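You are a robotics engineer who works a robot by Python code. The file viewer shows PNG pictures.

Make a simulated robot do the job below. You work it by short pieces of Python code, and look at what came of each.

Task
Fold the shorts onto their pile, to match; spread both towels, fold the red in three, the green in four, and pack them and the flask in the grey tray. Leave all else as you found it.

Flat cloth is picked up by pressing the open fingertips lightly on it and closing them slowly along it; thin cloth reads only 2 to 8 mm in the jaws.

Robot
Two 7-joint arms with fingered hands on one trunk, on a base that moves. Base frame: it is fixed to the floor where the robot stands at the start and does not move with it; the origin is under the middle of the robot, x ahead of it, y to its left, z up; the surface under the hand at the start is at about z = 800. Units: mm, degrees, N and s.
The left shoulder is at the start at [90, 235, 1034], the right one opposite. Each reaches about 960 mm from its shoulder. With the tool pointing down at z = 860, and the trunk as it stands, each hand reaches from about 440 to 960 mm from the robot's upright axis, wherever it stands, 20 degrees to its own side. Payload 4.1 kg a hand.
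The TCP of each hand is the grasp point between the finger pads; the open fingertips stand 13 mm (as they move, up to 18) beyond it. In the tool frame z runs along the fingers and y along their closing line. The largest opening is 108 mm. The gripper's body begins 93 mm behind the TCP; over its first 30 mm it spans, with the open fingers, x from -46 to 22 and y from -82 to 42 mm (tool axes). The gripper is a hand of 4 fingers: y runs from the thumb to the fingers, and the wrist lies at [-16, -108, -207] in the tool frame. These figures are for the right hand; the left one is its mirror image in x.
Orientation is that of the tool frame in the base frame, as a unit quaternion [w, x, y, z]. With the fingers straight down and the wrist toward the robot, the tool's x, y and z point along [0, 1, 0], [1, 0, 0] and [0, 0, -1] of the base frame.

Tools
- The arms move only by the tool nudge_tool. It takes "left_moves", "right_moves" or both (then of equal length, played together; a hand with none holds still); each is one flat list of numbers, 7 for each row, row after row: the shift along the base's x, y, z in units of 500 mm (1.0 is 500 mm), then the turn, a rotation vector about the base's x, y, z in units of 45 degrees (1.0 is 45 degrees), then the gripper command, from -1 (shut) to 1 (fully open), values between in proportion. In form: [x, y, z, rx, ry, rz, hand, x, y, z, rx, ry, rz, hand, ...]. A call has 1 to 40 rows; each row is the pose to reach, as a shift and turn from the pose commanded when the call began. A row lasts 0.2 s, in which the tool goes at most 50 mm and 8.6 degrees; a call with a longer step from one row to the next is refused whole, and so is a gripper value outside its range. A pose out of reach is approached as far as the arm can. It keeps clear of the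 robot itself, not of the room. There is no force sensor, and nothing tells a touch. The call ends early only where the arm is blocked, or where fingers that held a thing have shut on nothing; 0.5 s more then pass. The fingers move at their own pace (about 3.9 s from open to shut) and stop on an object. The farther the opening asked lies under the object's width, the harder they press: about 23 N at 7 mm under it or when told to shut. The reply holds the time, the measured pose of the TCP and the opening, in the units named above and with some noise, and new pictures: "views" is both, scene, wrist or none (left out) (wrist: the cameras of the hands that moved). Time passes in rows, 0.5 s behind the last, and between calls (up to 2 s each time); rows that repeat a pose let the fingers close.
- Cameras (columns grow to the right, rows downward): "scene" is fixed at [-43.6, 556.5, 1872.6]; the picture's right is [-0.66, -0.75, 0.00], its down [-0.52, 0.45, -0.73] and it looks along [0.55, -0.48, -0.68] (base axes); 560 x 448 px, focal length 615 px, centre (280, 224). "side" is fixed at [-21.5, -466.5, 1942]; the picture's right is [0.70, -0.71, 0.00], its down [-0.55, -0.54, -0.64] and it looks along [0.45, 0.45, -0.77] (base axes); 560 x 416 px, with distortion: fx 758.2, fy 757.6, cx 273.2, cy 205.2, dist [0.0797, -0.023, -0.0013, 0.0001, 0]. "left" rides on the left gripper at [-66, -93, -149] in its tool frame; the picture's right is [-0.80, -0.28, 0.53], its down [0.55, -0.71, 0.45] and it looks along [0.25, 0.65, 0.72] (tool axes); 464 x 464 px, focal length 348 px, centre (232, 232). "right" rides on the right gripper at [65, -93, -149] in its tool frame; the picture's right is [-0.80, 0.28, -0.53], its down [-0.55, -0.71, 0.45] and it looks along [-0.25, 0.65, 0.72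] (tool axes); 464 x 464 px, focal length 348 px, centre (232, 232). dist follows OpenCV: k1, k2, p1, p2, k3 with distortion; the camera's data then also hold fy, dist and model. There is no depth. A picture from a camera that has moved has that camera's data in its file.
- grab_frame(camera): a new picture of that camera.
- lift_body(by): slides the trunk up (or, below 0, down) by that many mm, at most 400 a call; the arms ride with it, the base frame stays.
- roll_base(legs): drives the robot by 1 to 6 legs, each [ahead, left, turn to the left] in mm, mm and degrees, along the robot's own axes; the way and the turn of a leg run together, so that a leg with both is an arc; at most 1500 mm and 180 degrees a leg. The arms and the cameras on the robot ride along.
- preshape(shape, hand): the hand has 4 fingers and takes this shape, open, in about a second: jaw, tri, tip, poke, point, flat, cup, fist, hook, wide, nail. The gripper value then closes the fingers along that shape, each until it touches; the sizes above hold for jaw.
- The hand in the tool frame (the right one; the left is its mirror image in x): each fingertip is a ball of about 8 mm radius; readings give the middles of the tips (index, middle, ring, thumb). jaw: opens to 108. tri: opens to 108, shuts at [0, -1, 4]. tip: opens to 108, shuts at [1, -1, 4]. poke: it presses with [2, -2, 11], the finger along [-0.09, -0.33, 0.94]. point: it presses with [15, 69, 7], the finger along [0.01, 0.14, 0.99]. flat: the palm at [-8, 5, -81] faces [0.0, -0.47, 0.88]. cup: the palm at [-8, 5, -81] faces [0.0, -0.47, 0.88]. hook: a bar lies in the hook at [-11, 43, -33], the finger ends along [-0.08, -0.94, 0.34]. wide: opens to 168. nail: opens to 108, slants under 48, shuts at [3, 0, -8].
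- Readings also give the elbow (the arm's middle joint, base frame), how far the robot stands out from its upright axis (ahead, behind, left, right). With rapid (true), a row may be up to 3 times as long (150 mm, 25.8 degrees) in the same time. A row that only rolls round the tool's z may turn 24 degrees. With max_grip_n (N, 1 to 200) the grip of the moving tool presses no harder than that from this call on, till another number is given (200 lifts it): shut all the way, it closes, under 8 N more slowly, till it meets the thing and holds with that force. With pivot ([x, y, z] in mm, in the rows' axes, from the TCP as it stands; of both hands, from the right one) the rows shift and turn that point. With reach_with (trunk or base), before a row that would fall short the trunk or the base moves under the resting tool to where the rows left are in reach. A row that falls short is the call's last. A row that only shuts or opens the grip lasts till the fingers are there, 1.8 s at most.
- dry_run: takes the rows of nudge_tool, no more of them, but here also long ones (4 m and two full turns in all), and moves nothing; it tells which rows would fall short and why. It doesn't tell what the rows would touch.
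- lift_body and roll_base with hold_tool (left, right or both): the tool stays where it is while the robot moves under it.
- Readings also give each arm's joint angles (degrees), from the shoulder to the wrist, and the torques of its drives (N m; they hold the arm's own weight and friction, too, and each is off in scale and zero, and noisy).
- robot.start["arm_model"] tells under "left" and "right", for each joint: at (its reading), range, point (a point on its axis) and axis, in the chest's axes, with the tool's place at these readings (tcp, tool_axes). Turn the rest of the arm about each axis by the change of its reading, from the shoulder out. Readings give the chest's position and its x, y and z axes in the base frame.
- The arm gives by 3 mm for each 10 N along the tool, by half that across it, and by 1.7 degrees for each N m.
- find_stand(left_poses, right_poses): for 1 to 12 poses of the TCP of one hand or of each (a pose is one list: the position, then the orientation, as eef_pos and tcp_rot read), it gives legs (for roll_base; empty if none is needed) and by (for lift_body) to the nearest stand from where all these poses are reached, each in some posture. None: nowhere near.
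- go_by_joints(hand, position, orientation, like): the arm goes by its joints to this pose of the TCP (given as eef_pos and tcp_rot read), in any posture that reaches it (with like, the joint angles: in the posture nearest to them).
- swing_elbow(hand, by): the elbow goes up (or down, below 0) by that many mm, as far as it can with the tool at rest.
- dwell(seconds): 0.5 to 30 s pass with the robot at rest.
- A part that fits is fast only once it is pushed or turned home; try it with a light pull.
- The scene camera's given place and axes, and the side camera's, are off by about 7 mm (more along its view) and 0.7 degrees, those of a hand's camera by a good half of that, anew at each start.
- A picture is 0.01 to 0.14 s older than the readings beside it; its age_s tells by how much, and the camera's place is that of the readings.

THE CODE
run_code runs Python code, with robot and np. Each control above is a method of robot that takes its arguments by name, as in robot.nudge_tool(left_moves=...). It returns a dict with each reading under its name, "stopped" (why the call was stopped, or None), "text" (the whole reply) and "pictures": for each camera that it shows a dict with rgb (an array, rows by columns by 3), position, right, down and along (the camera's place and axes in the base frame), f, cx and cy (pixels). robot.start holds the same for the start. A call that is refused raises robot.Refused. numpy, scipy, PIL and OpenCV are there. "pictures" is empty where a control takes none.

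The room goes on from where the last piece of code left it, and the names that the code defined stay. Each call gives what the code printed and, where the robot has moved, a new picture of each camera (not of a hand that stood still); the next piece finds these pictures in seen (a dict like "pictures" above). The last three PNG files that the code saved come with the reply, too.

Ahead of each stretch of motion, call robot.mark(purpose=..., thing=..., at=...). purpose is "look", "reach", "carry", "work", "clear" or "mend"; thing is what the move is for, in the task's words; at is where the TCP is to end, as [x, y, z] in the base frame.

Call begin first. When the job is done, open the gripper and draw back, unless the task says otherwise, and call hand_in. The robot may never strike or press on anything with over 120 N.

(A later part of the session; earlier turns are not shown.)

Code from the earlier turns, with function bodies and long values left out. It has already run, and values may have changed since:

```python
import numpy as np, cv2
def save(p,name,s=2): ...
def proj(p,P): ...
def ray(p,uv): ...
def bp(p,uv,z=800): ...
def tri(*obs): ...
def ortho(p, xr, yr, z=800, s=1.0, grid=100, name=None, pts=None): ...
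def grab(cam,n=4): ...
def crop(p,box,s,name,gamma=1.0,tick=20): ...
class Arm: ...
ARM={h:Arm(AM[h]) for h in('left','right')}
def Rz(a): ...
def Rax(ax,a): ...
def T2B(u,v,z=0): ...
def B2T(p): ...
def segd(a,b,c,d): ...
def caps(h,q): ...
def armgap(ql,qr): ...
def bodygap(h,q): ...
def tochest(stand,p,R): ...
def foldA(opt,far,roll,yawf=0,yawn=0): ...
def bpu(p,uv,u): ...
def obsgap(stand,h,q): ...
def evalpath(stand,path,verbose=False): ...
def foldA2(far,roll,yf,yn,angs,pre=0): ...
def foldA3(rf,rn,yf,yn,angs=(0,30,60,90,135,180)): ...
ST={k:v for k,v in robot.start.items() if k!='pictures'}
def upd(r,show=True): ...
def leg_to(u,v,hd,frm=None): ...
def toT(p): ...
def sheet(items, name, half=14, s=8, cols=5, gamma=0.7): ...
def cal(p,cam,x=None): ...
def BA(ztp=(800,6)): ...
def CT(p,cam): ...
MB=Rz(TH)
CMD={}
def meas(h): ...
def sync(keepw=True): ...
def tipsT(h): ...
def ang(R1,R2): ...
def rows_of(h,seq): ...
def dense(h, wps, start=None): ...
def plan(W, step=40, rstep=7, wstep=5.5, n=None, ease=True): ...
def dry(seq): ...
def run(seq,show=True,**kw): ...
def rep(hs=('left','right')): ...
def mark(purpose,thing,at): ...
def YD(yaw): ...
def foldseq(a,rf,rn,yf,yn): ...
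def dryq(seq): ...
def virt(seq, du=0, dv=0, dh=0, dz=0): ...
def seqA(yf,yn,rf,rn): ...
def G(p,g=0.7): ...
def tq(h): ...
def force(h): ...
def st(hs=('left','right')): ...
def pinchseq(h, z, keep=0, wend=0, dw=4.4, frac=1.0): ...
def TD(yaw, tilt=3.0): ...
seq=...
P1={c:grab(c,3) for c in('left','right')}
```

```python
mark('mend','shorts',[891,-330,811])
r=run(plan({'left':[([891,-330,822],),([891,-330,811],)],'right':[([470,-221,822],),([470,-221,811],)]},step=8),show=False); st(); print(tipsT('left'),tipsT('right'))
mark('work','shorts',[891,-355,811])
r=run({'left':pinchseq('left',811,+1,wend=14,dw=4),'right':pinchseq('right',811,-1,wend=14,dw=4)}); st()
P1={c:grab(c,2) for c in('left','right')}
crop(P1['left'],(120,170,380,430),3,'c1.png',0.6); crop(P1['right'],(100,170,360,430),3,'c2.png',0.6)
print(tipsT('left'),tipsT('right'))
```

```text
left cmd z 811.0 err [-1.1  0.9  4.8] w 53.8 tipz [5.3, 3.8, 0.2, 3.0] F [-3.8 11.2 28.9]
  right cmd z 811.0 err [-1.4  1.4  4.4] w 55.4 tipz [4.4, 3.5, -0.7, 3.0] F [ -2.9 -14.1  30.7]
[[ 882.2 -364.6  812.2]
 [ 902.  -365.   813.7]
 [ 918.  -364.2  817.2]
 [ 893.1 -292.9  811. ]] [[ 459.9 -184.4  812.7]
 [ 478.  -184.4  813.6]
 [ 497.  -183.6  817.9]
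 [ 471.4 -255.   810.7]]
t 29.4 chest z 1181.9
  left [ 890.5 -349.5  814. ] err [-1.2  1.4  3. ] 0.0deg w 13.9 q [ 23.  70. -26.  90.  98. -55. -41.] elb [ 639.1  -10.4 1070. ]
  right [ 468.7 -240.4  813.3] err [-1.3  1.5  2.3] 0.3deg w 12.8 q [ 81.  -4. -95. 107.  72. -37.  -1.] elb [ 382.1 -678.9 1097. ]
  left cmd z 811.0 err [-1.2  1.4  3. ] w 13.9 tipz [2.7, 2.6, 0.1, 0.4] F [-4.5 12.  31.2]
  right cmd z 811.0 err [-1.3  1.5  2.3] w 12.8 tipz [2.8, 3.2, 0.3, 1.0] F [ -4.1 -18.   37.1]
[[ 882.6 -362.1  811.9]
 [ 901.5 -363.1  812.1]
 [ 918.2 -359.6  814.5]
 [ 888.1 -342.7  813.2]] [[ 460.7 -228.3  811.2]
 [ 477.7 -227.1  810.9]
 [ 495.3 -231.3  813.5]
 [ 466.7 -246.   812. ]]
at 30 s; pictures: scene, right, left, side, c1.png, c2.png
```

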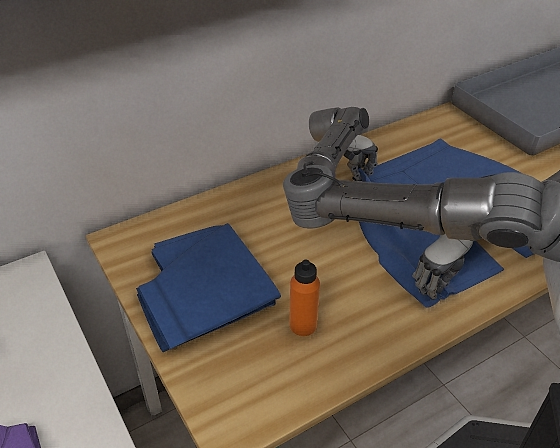

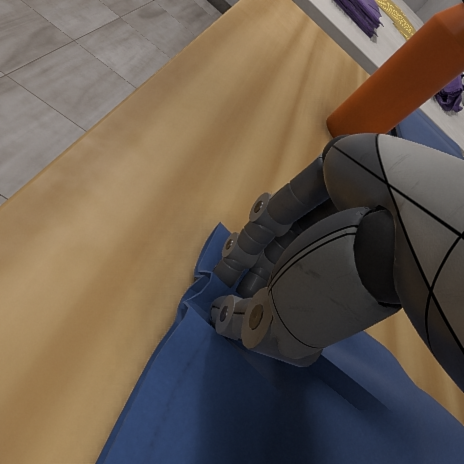

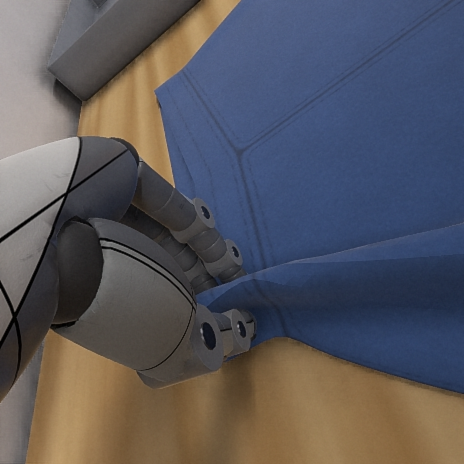

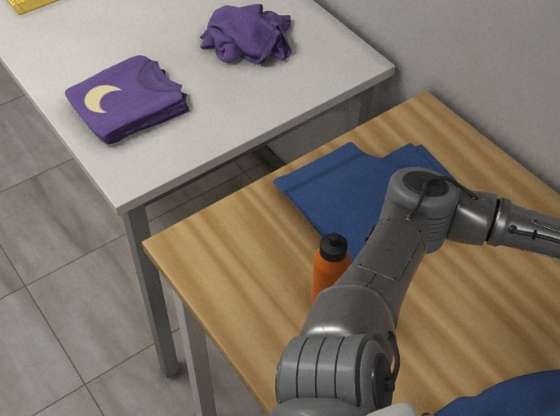

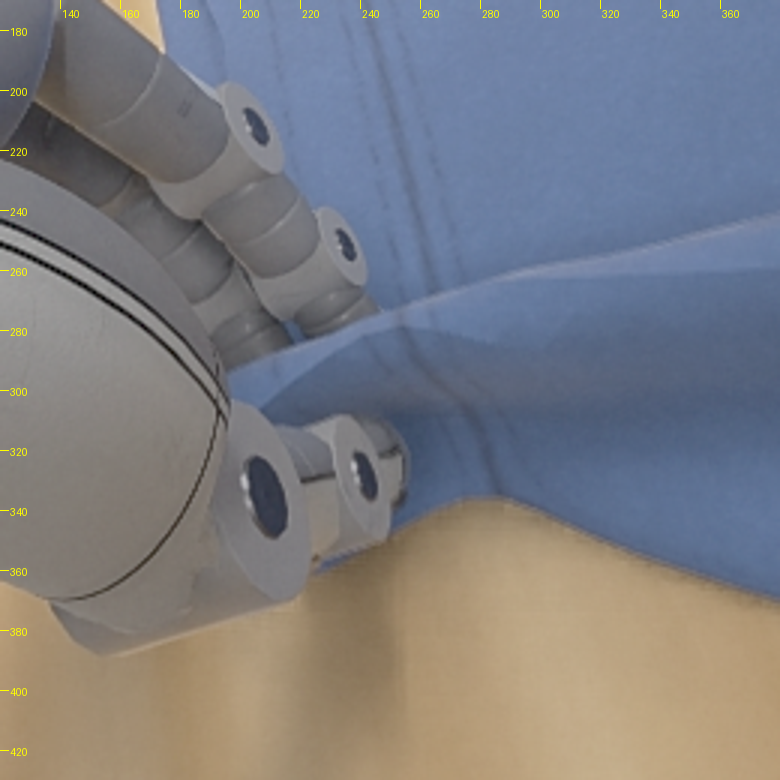

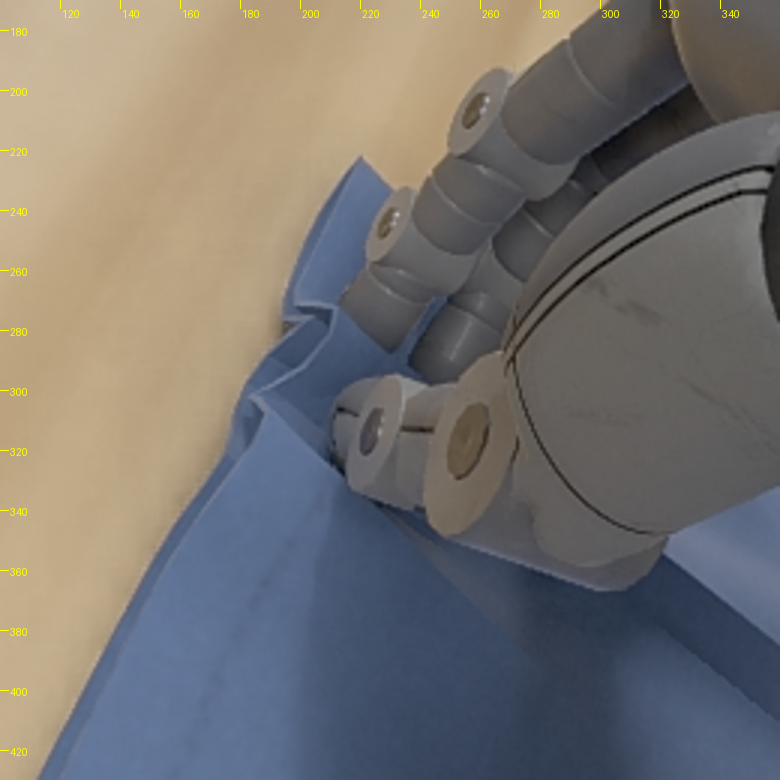

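```python
seq={h:[(CMD[h][0]+[0,-1,0],CMD[h][1],7)]+[(CMD[h][0]+[0,-2,0],CMD[h][1],0)]*3 for h in('left','right')}
r=run(seq,show=False); st(); print(ST['left_fingertips'],ST['right_fingertips'])
r=run(plan({h:[(CMD[h][0]+[0,-3,28],)] for h in('left','right')},step=10)); st(); print(ST['left_fingertips'],ST['right_fingertips'])
P1={c:grab(c,2) for c in('left','right')}
crop(P1['left'],(120,170,380,430),3,'c1.png',0.6); crop(P1['right'],(100,170,360,430),3,'c2.png',0.6)
```

```text
left cmd z 811.0 err [-1.1  1.6  3.2] w 8.4 tipz [3.6, 4.0, 0.0, 2.3] F [-4.3 10.8 31.1]
  right cmd z 811.0 err [-1.2  1.9  2.3] w 8.0 tipz [3.3, 3.7, 1.0, 0.7] F [ -3.6 -16.2  36.7]
[[-8.5, 10.4, 3.6], [9.9, 12.1, 4.0], [27.1, 8.8, 0.0], [-0.7, -6.8, 2.3]] [[8.4, 10.5, 3.3], [-10.1, 10.7, 3.7], [-25.9, 6.9, 1.0], [1.5, -4.8, 0.7]]
t 32.6 chest z 1181.8
  left [ 890.8 -355.   840.2] err [-0.9  1.   1.2] 0.1deg w 6.9 q [ 24.  72. -25.  92.  98. -56. -39.] elb [ 642.9   -8.7 1082. ]
  right [ 469.  -245.9  840.6] err [-1.   1.1  1.6] 0.1deg w 3.4 q [ 84.  -2. -92. 110.  73. -39.  -0.] elb [ 384.6 -687.6 1115. ]
  left cmd z 839.0 err [-0.9  1.   1.2] w 6.9 tipz [3.9, 3.5, 0.2, 2.3] F [-4.  12.6 35.6]
  right cmd z 839.0 err [-1.   1.1  1.6] w 3.4 tipz [3.6, 2.9, 0.8, 1.4] F [ -4.  -15.3  38.9]
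[[-6.7, 11.3, 3.9], [10.2, 10.7, 3.5], [27.3, 6.1, 0.2], [-0.7, -6.8, 2.3]] [[8.4, 11.3, 3.6], [-10.3, 9.0, 2.9], [-26.8, 6.1, 0.8], [1.9, -3.5, 1.4]]
at 33 s; pictures: scene, right, left, side, c1.png, c2.png
```

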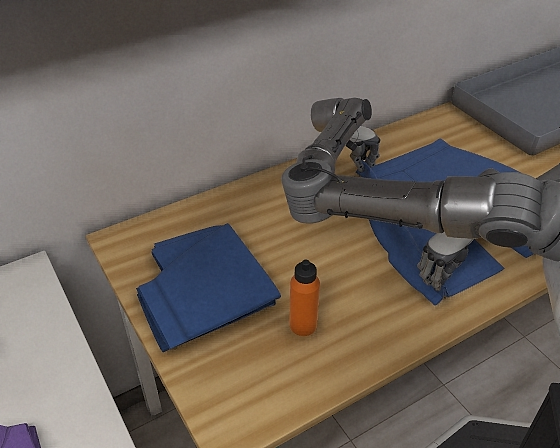

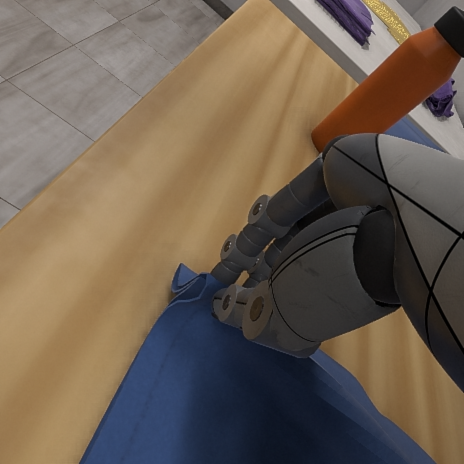

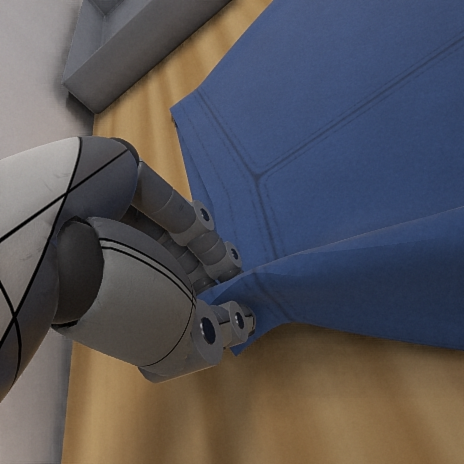

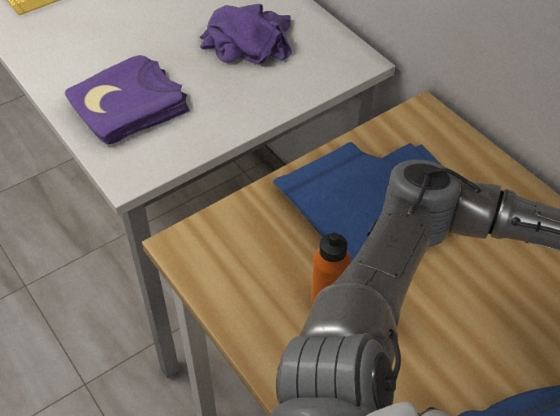

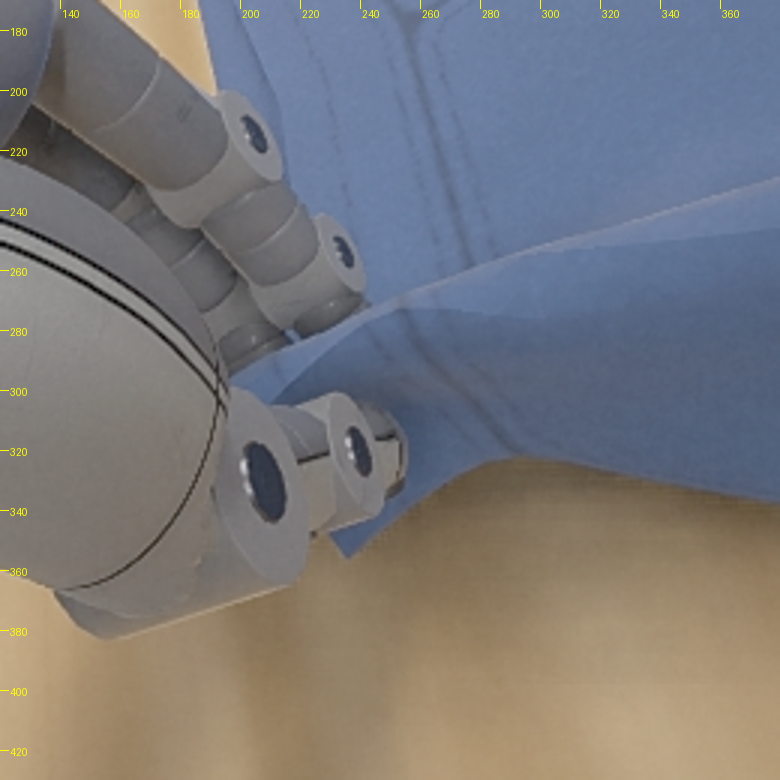

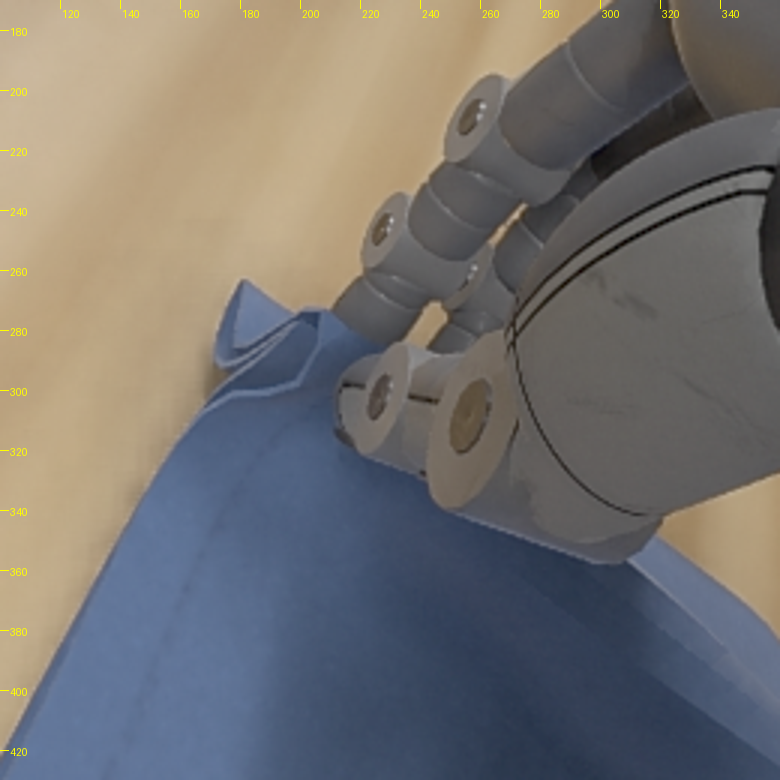

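```python
def arcA(a):
    c,s=np.cos(np.radians(a)),np.sin(np.radians(a))
    return ([891,-473+(116 if c>0 else 113)*c,815+105*s],Rax([1,0,0],26*a/180)@TD(-88),0),([470,-473+(245 if c>0 else 258)*c,815+238*s],Rax([1,0,0],38*a/180)@TD(90),0)
mark('work','shorts',[891,-586,822])
W={'left':[],'right':[]}
for a in (30,60,90,115,135):
    l,r_=arcA(a); W['left'].append(l); W['right'].append(r_)
seq=plan(W,step=28); t=dryq(seq); print(len(seq['left']),t)
if 'every' in t: r=run(seq)
```

```text
21 every row is in reach
t 37.5 chest z 1181.9
  left [ 889.6 -552.   890.8] err [-1.4  0.9  1.6] 0.3deg w 6.7 q [ 58.  50. -46.  76.  78. -77. -17.] elb [ 701.8 -220.8 1099. ]
  right [ 468.5 -654.8  983.4] err [-1.5  0.6  0.1] 0.4deg w 0.0 q [ 59.  43. -46. 101. 137. -77. -67.] elb [ 143.8 -914.9 1080.1]
at 38 s; pictures: scene, right, left, side
```

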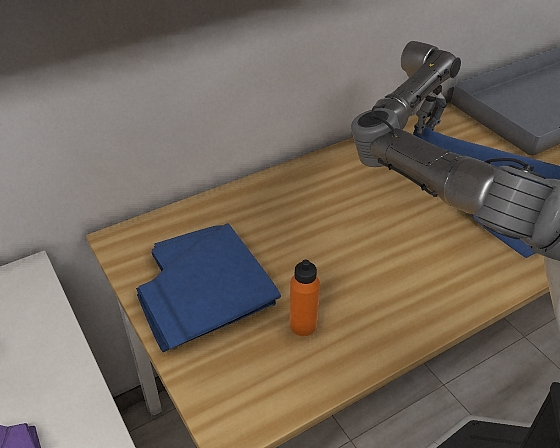

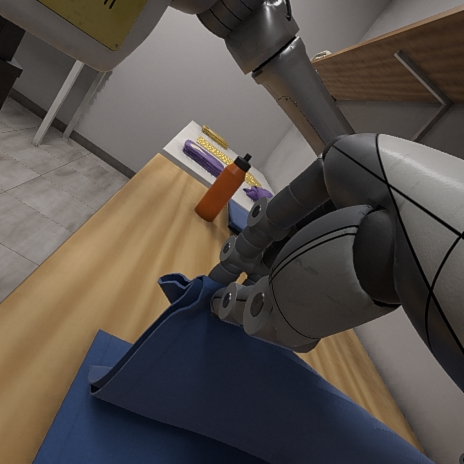

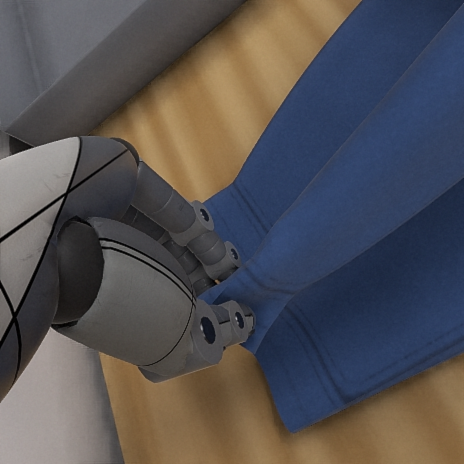

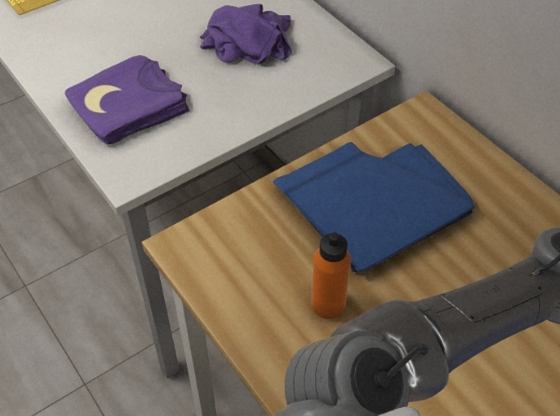

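```python
P1={c:grab(c,3) for c in('left','right','scene')}
print(ST['right_fingertips'])
crop(P1['right'],(30,220,464,464),3,'c1.png',0.55); crop(P1['scene'],(380,90,560,280),5,'c2.png',0.6)
ortho(G(CT(P1['left'],'left')),(600,1000),(-820,-400),z=806,s=2.4,grid=20,name='o1.png',pts=tipsT('left'))
print(bp(CT(P1['right'],'right'),(100,330),805),bp(CT(P1['right'],'right'),(91,393),810))
```

```text
[[9.1, 10.9, 6.0], [-9.4, 8.8, 5.3], [-27.2, 3.9, 1.1], [1.3, -3.0, 1.9]]
[ 441.1 -514.6  805. ] [ 456.9 -591.4  810. ]
at 38 s; pictures: c1.png, c2.png, o1.png
```

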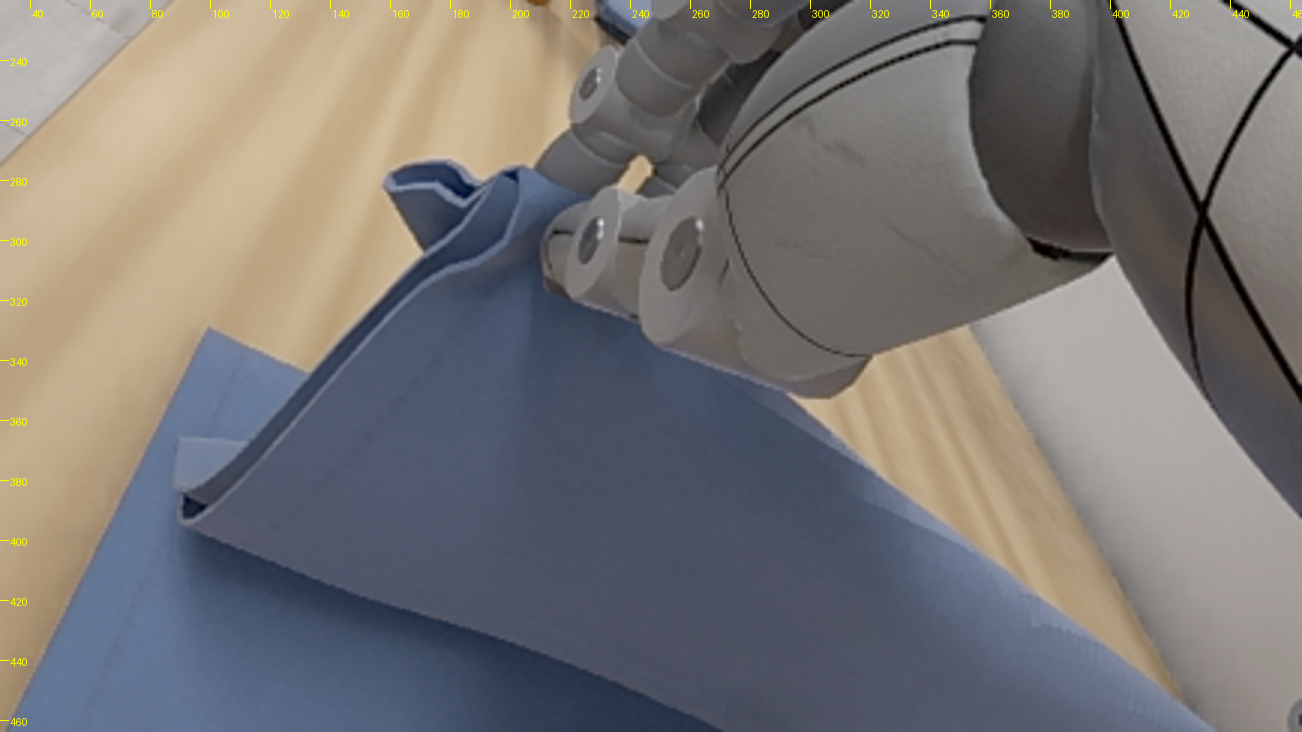

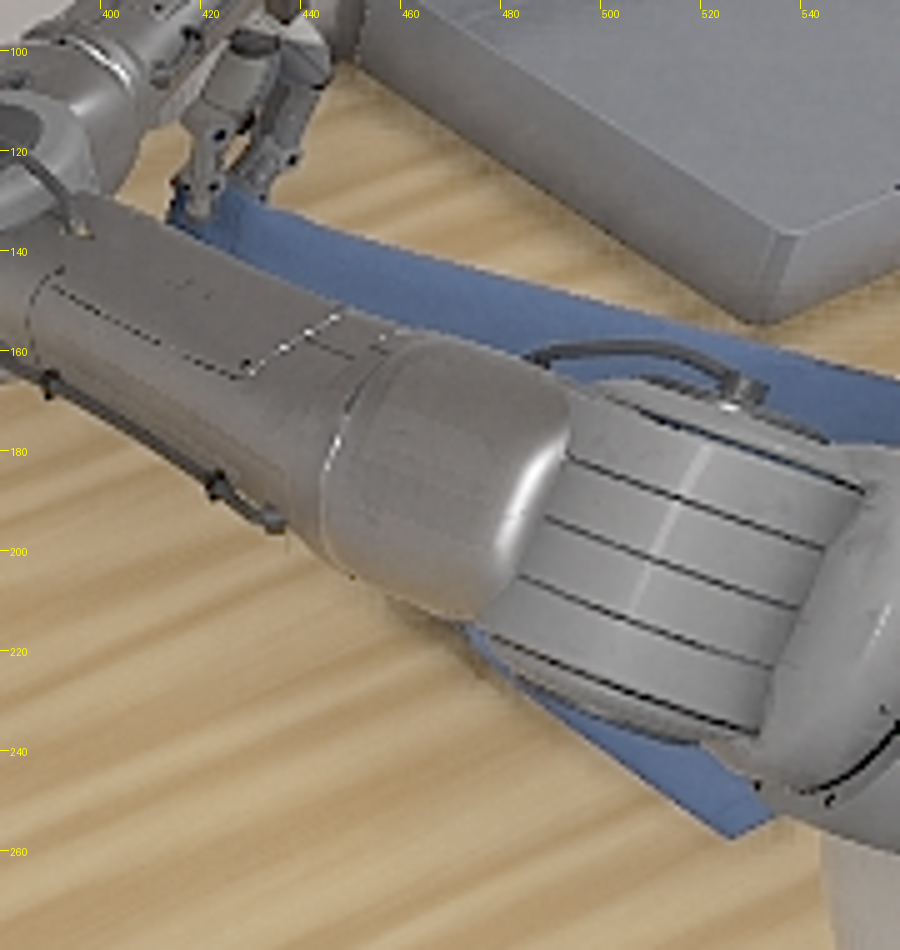

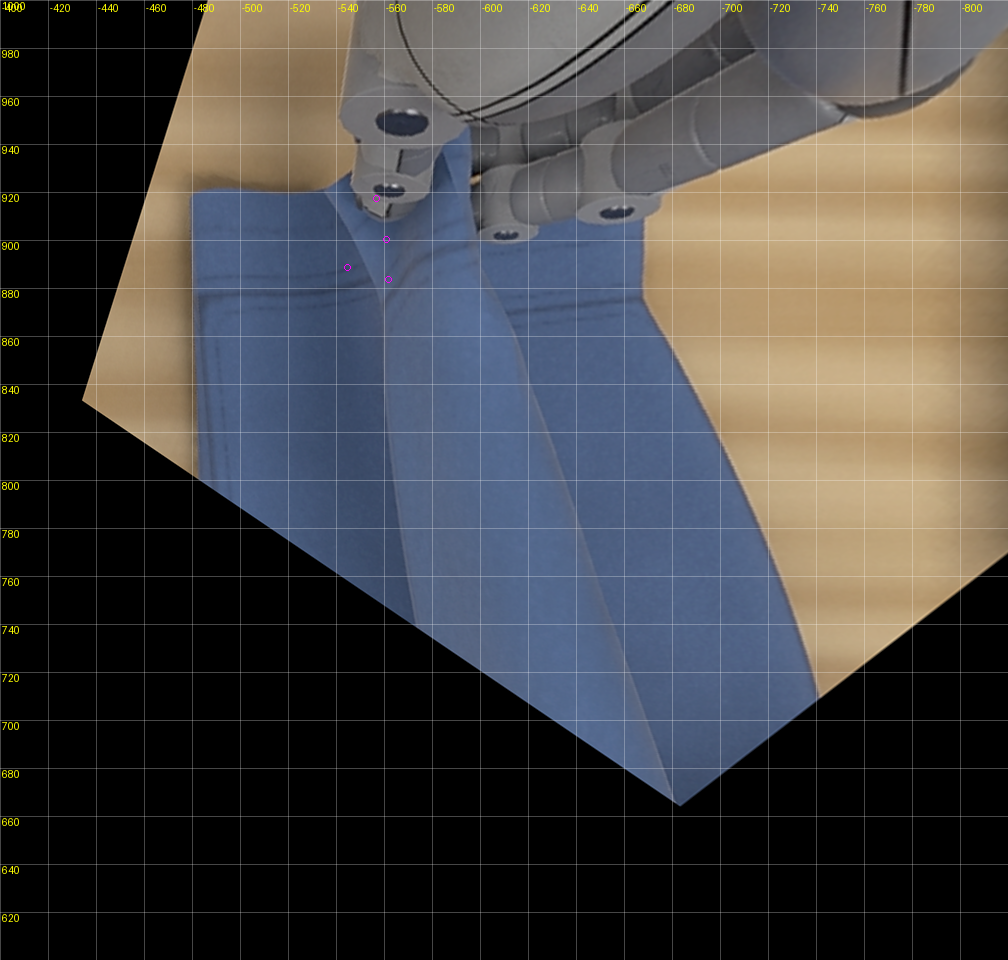

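```python
mark('mend','shorts',[470,-520,1040])
RL=lambda a:Rax([1,0,0],a)@TD(-88); RR=lambda a:Rax([1,0,0],a)@TD(90)
seq=plan({'left':[([889,-535,903],RL(18)),([888,-515,912],RL(16))],'right':[([472,-595,1026],RR(25)),([473,-522,1042],RR(21))]},step=22); t=dryq(seq); print(len(seq['left']),t)
if 'every' in t: r=run(seq)
P1={c:grab(c,3) for c in('right','scene')}
crop(P1['right'],(30,220,464,464),3,'c1.png',0.55); crop(P1['scene'],(380,90,560,280),5,'c2.png',0.6)
```

```text
8 every row is in reach
t 40.3 chest z 1182.6
  left [ 887.2 -514.   913.1] err [-0.8  1.   1.1] 0.2deg w 6.7 q [ 54.  57. -42.  84.  81. -76. -17.] elb [ 702.3 -170.9 1105. ]
  right [ 472.2 -521.3 1042.6] err [-0.8  0.7  0.6] 0.3deg w 0.0 q [ 71.  38. -53. 117. 128. -60. -46.] elb [ 209.3 -900.5 1135. ]
at 42 s; pictures: scene, right, left, side, c1.png, c2.png
```

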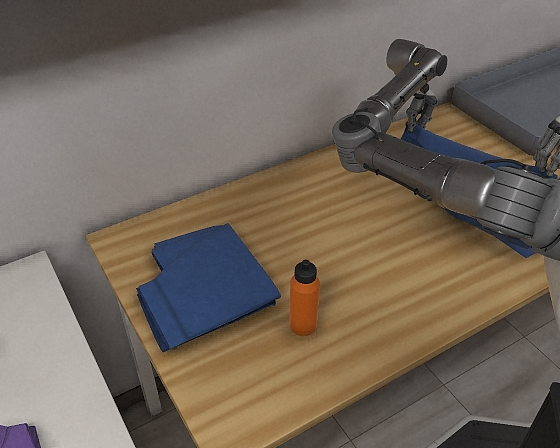

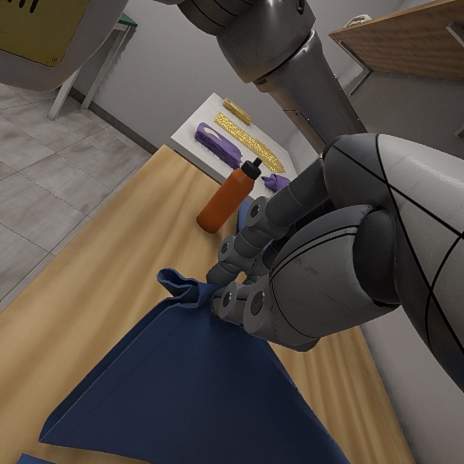

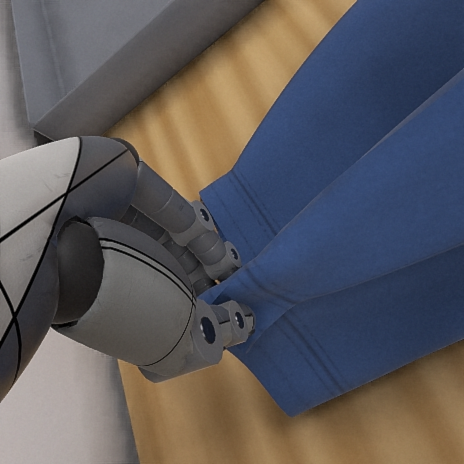

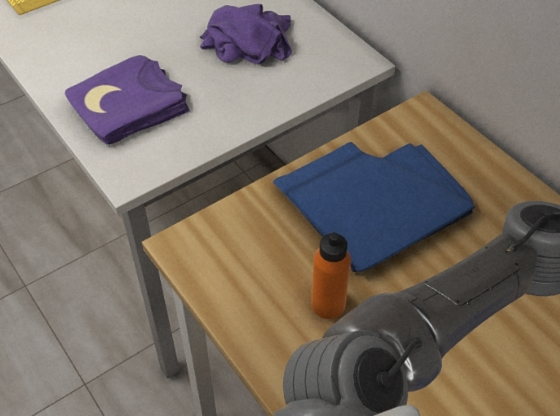

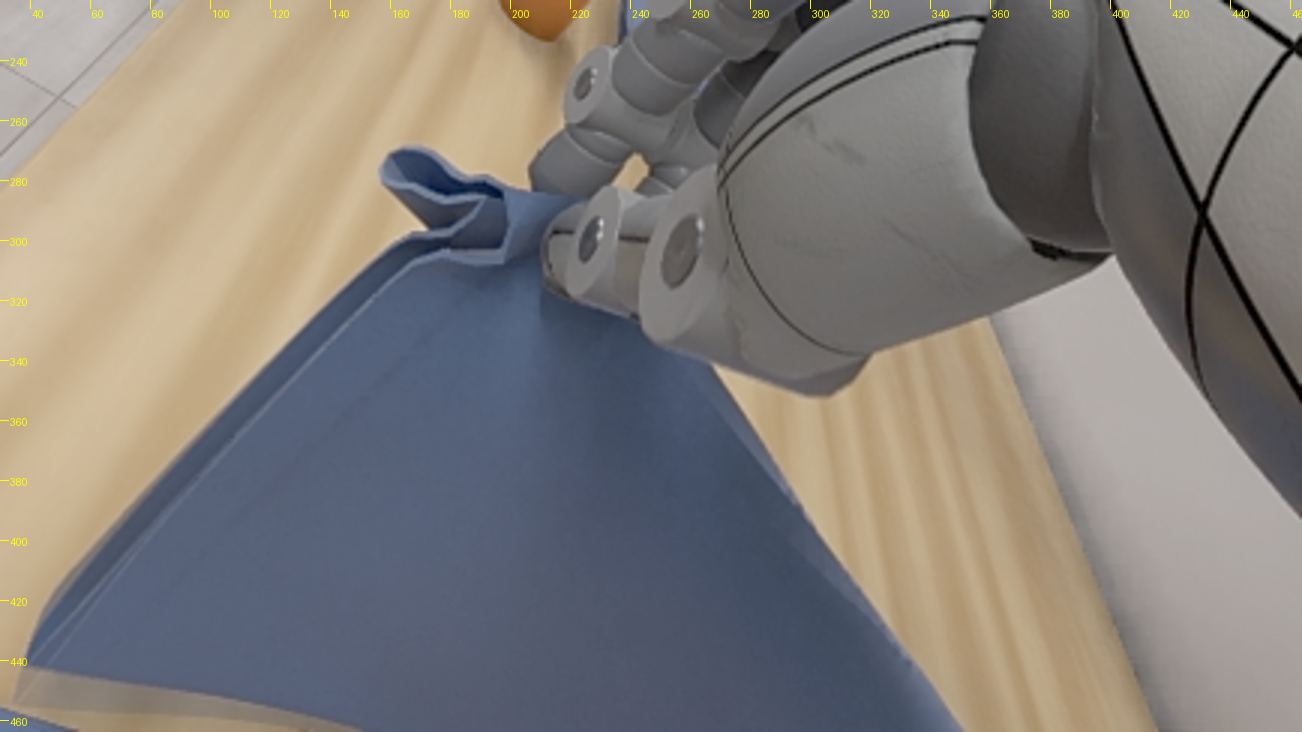

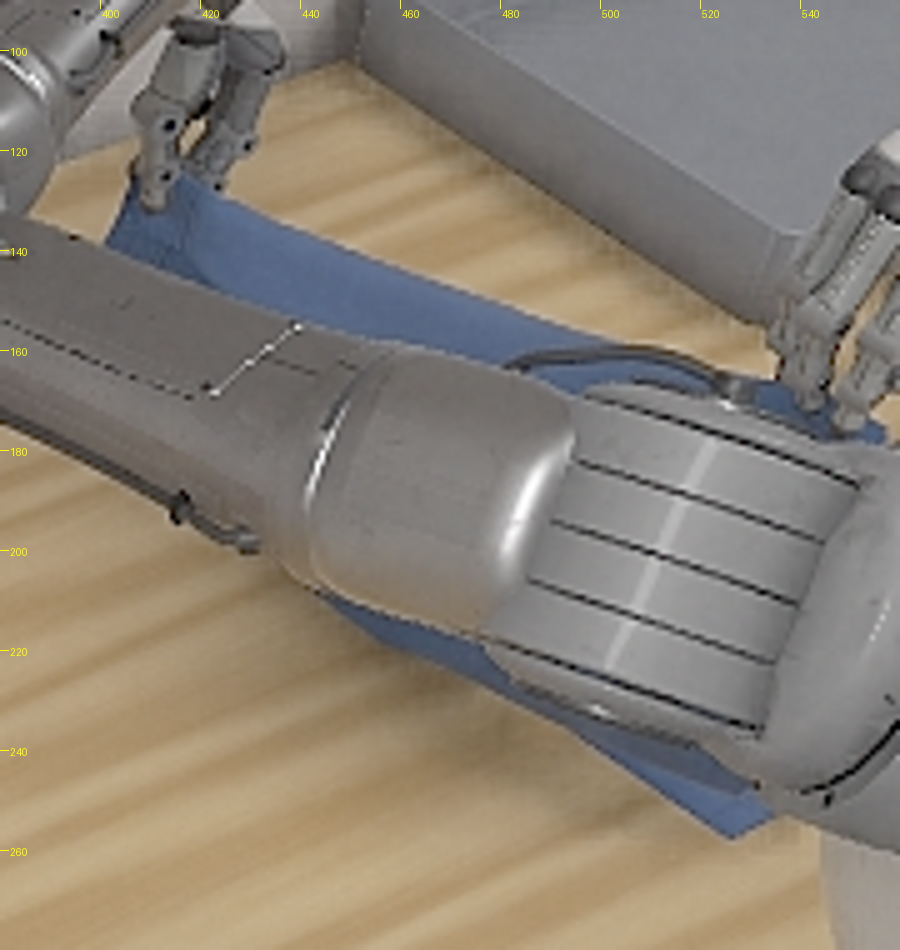

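```python
mark('work','shorts',[473,-728,830])
seq=plan({'left':[([887,-518,908],RL(17)),([887,-540,895],RL(19)),([888,-568,862],RL(23)),([889,-584,832],RL(26))],
          'right':[([476,-522,1022],RR(22)),([476,-562,992],RR(25)),([475,-650,918],RR(31)),([474,-724,835],RR(38))]},step=22); t=dryq(seq); print(len(seq['left']),t)
if 'every' in t: r=run(seq)
P1={c:grab(c,2) for c in('right','left','scene')}
crop(P1['right'],(30,160,464,464),3,'c1.png',0.55); crop(P1['scene'],(380,90,560,280),5,'c2.png',0.6)
ortho(G(CT(P1['left'],'left')),(600,1000),(-820,-400),z=808,s=2.4,grid=20,name='o1.png',pts=tipsT('left'))
```

```text
15 every row is in reach
t 46.0 chest z 1182.7
  left [ 887.9 -583.5  833.2] err [-1.1  0.5  1.2] 0.2deg w 6.7 q [ 61.  41. -52.  63.  73. -77. -20.] elb [ 688.7 -285.9 1082. ]
  right [ 472.3 -723.5  835.4] err [-1.7  0.5  0.4] 0.3deg w 0.0 q [ 50.  34. -47.  71. 136. -94. -91.] elb [ 157.2 -875.  1005. ]
at 46 s; pictures: scene, right, left, side, c1.png, c2.png, o1.png
```

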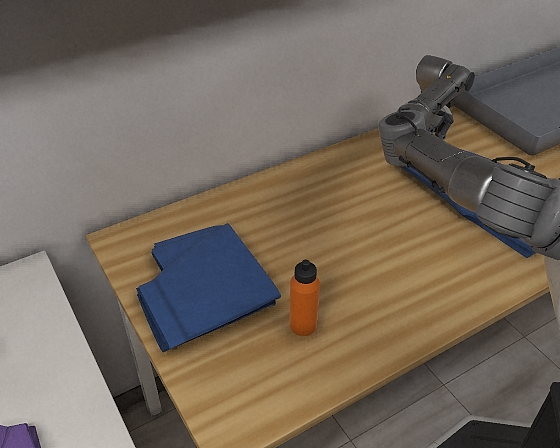

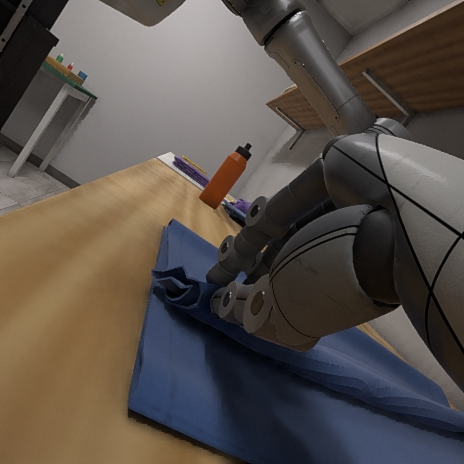

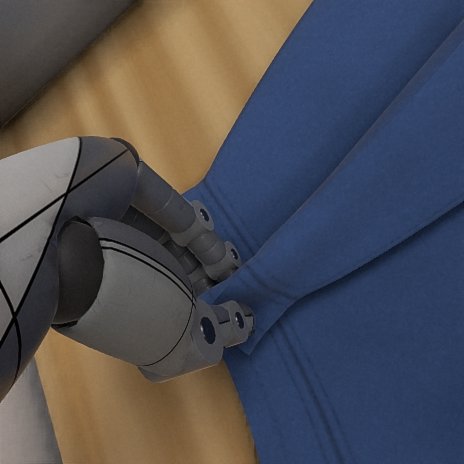

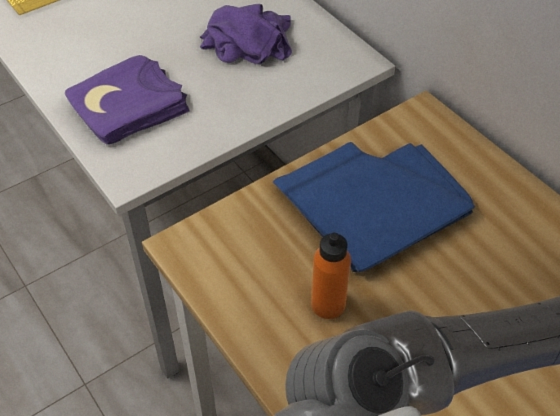

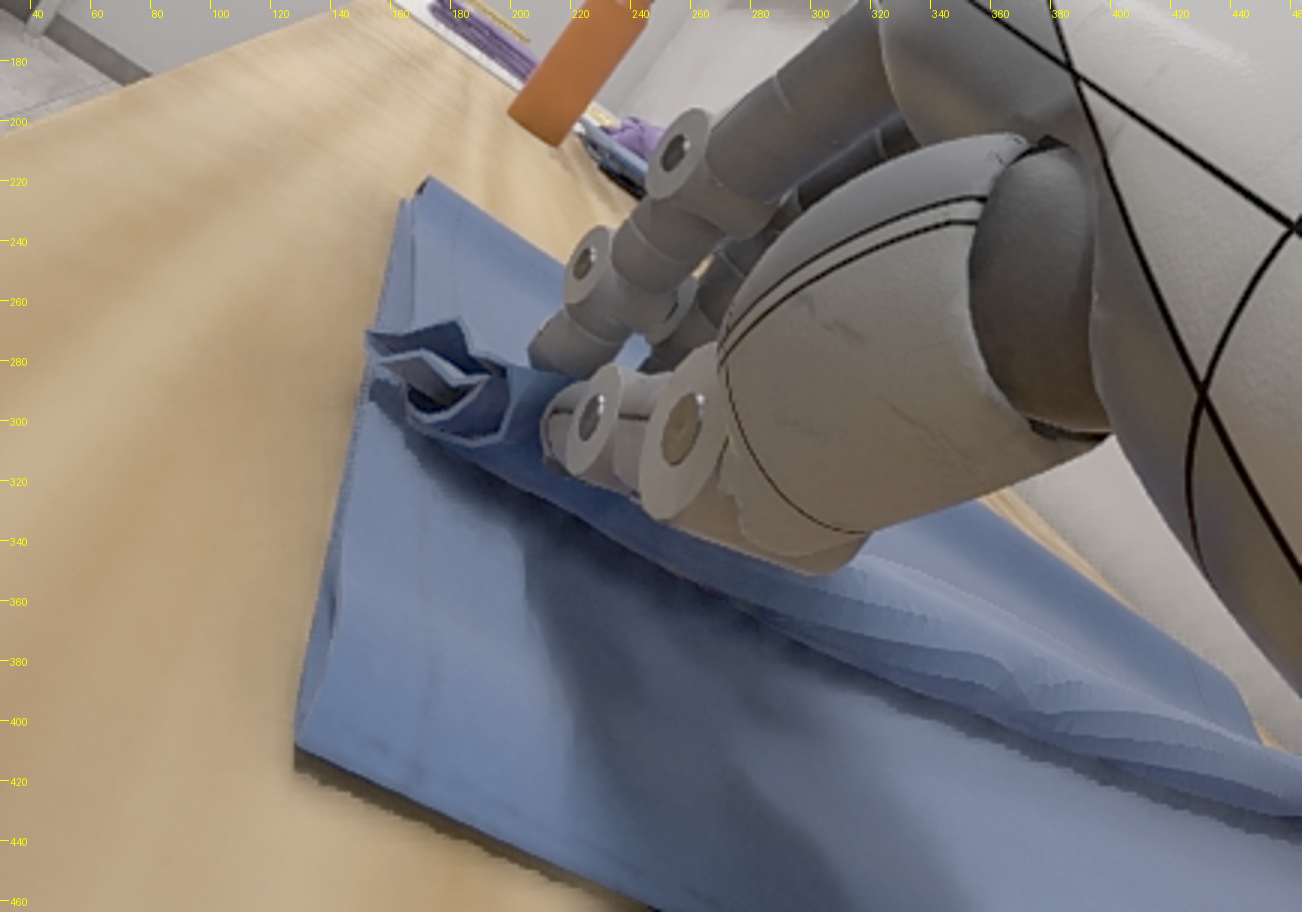

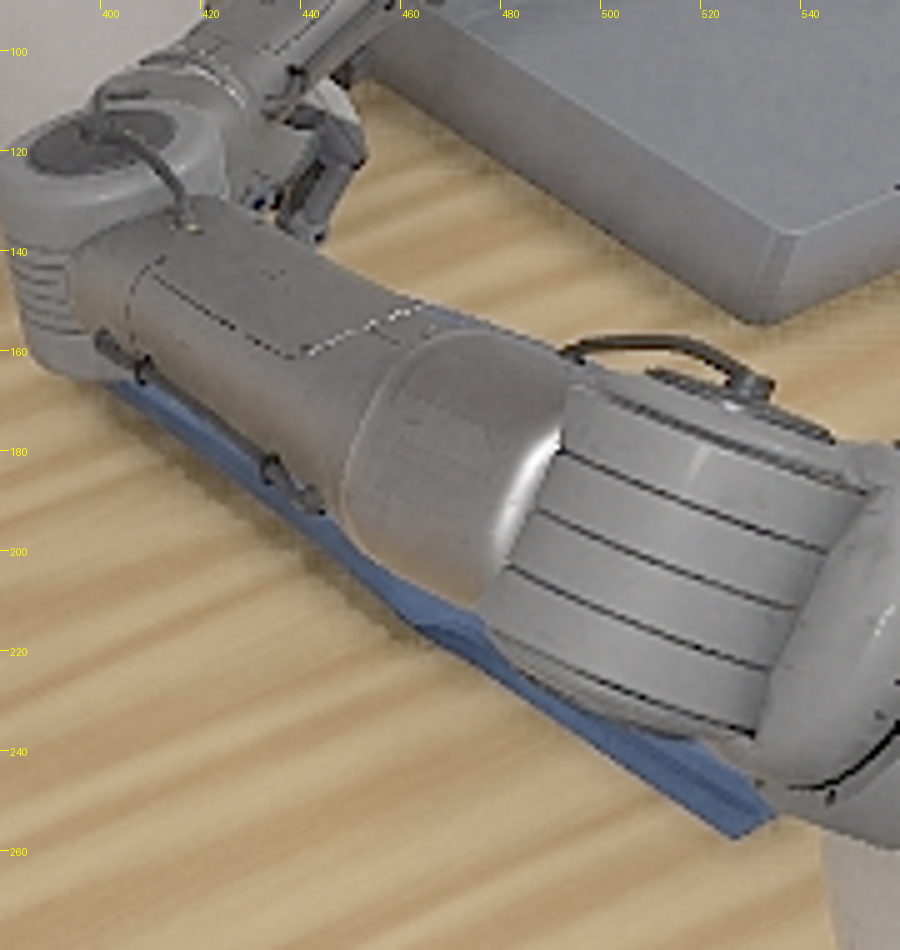

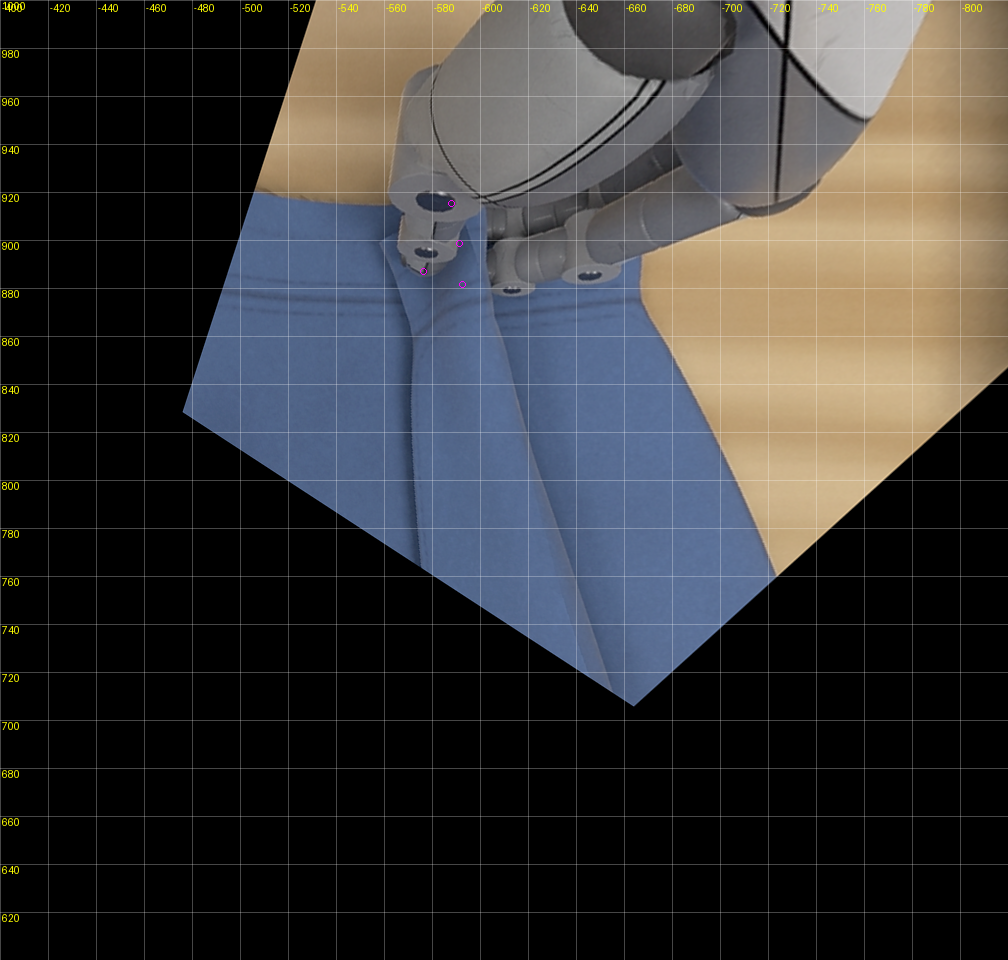

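```python
SH=[grab('right',2)]
mark('clear','shorts',[889,-590,835])
seq=plan({'left':[([889,-587,832],RL(20),14),([889,-592,835],RL(0),70)],'right':[([473,-729,832],RR(32),14),([472,-734,835],RR(0),70)]})
for h in seq: seq[h]+= [seq[h][-1]]*3
t=dryq(seq); print(len(seq['left']),t)
if 'every' in t: r=run(seq)
P1={c:grab(c,2) for c in('right','left','scene')}
crop(P1['right'],(30,160,464,464),3,'c1.png',0.55)
crop(P1['left'],(120,0,464,464),2.2,'c2.png',0.55)
```

```text
17 every row is in reach
t 49.8 chest z 1181.8
  left [ 887.6 -590.8  836.6] err [-1.4  1.2  1.6] 0.2deg w 71.2 q [ 48.  48. -40.  77.  80. -58. -24.] elb [ 683.8 -198.5 1044. ]
  right [ 470.4 -733.2  836.1] err [-1.6  0.8  1.1] 0.3deg w 68.0 q [ 60.  44. -62. 100. 110. -76. -69.] elb [ 147.6 -913.2 1079. ]
at 50 s; pictures: scene, right, left, side, c1.png, c2.png
```

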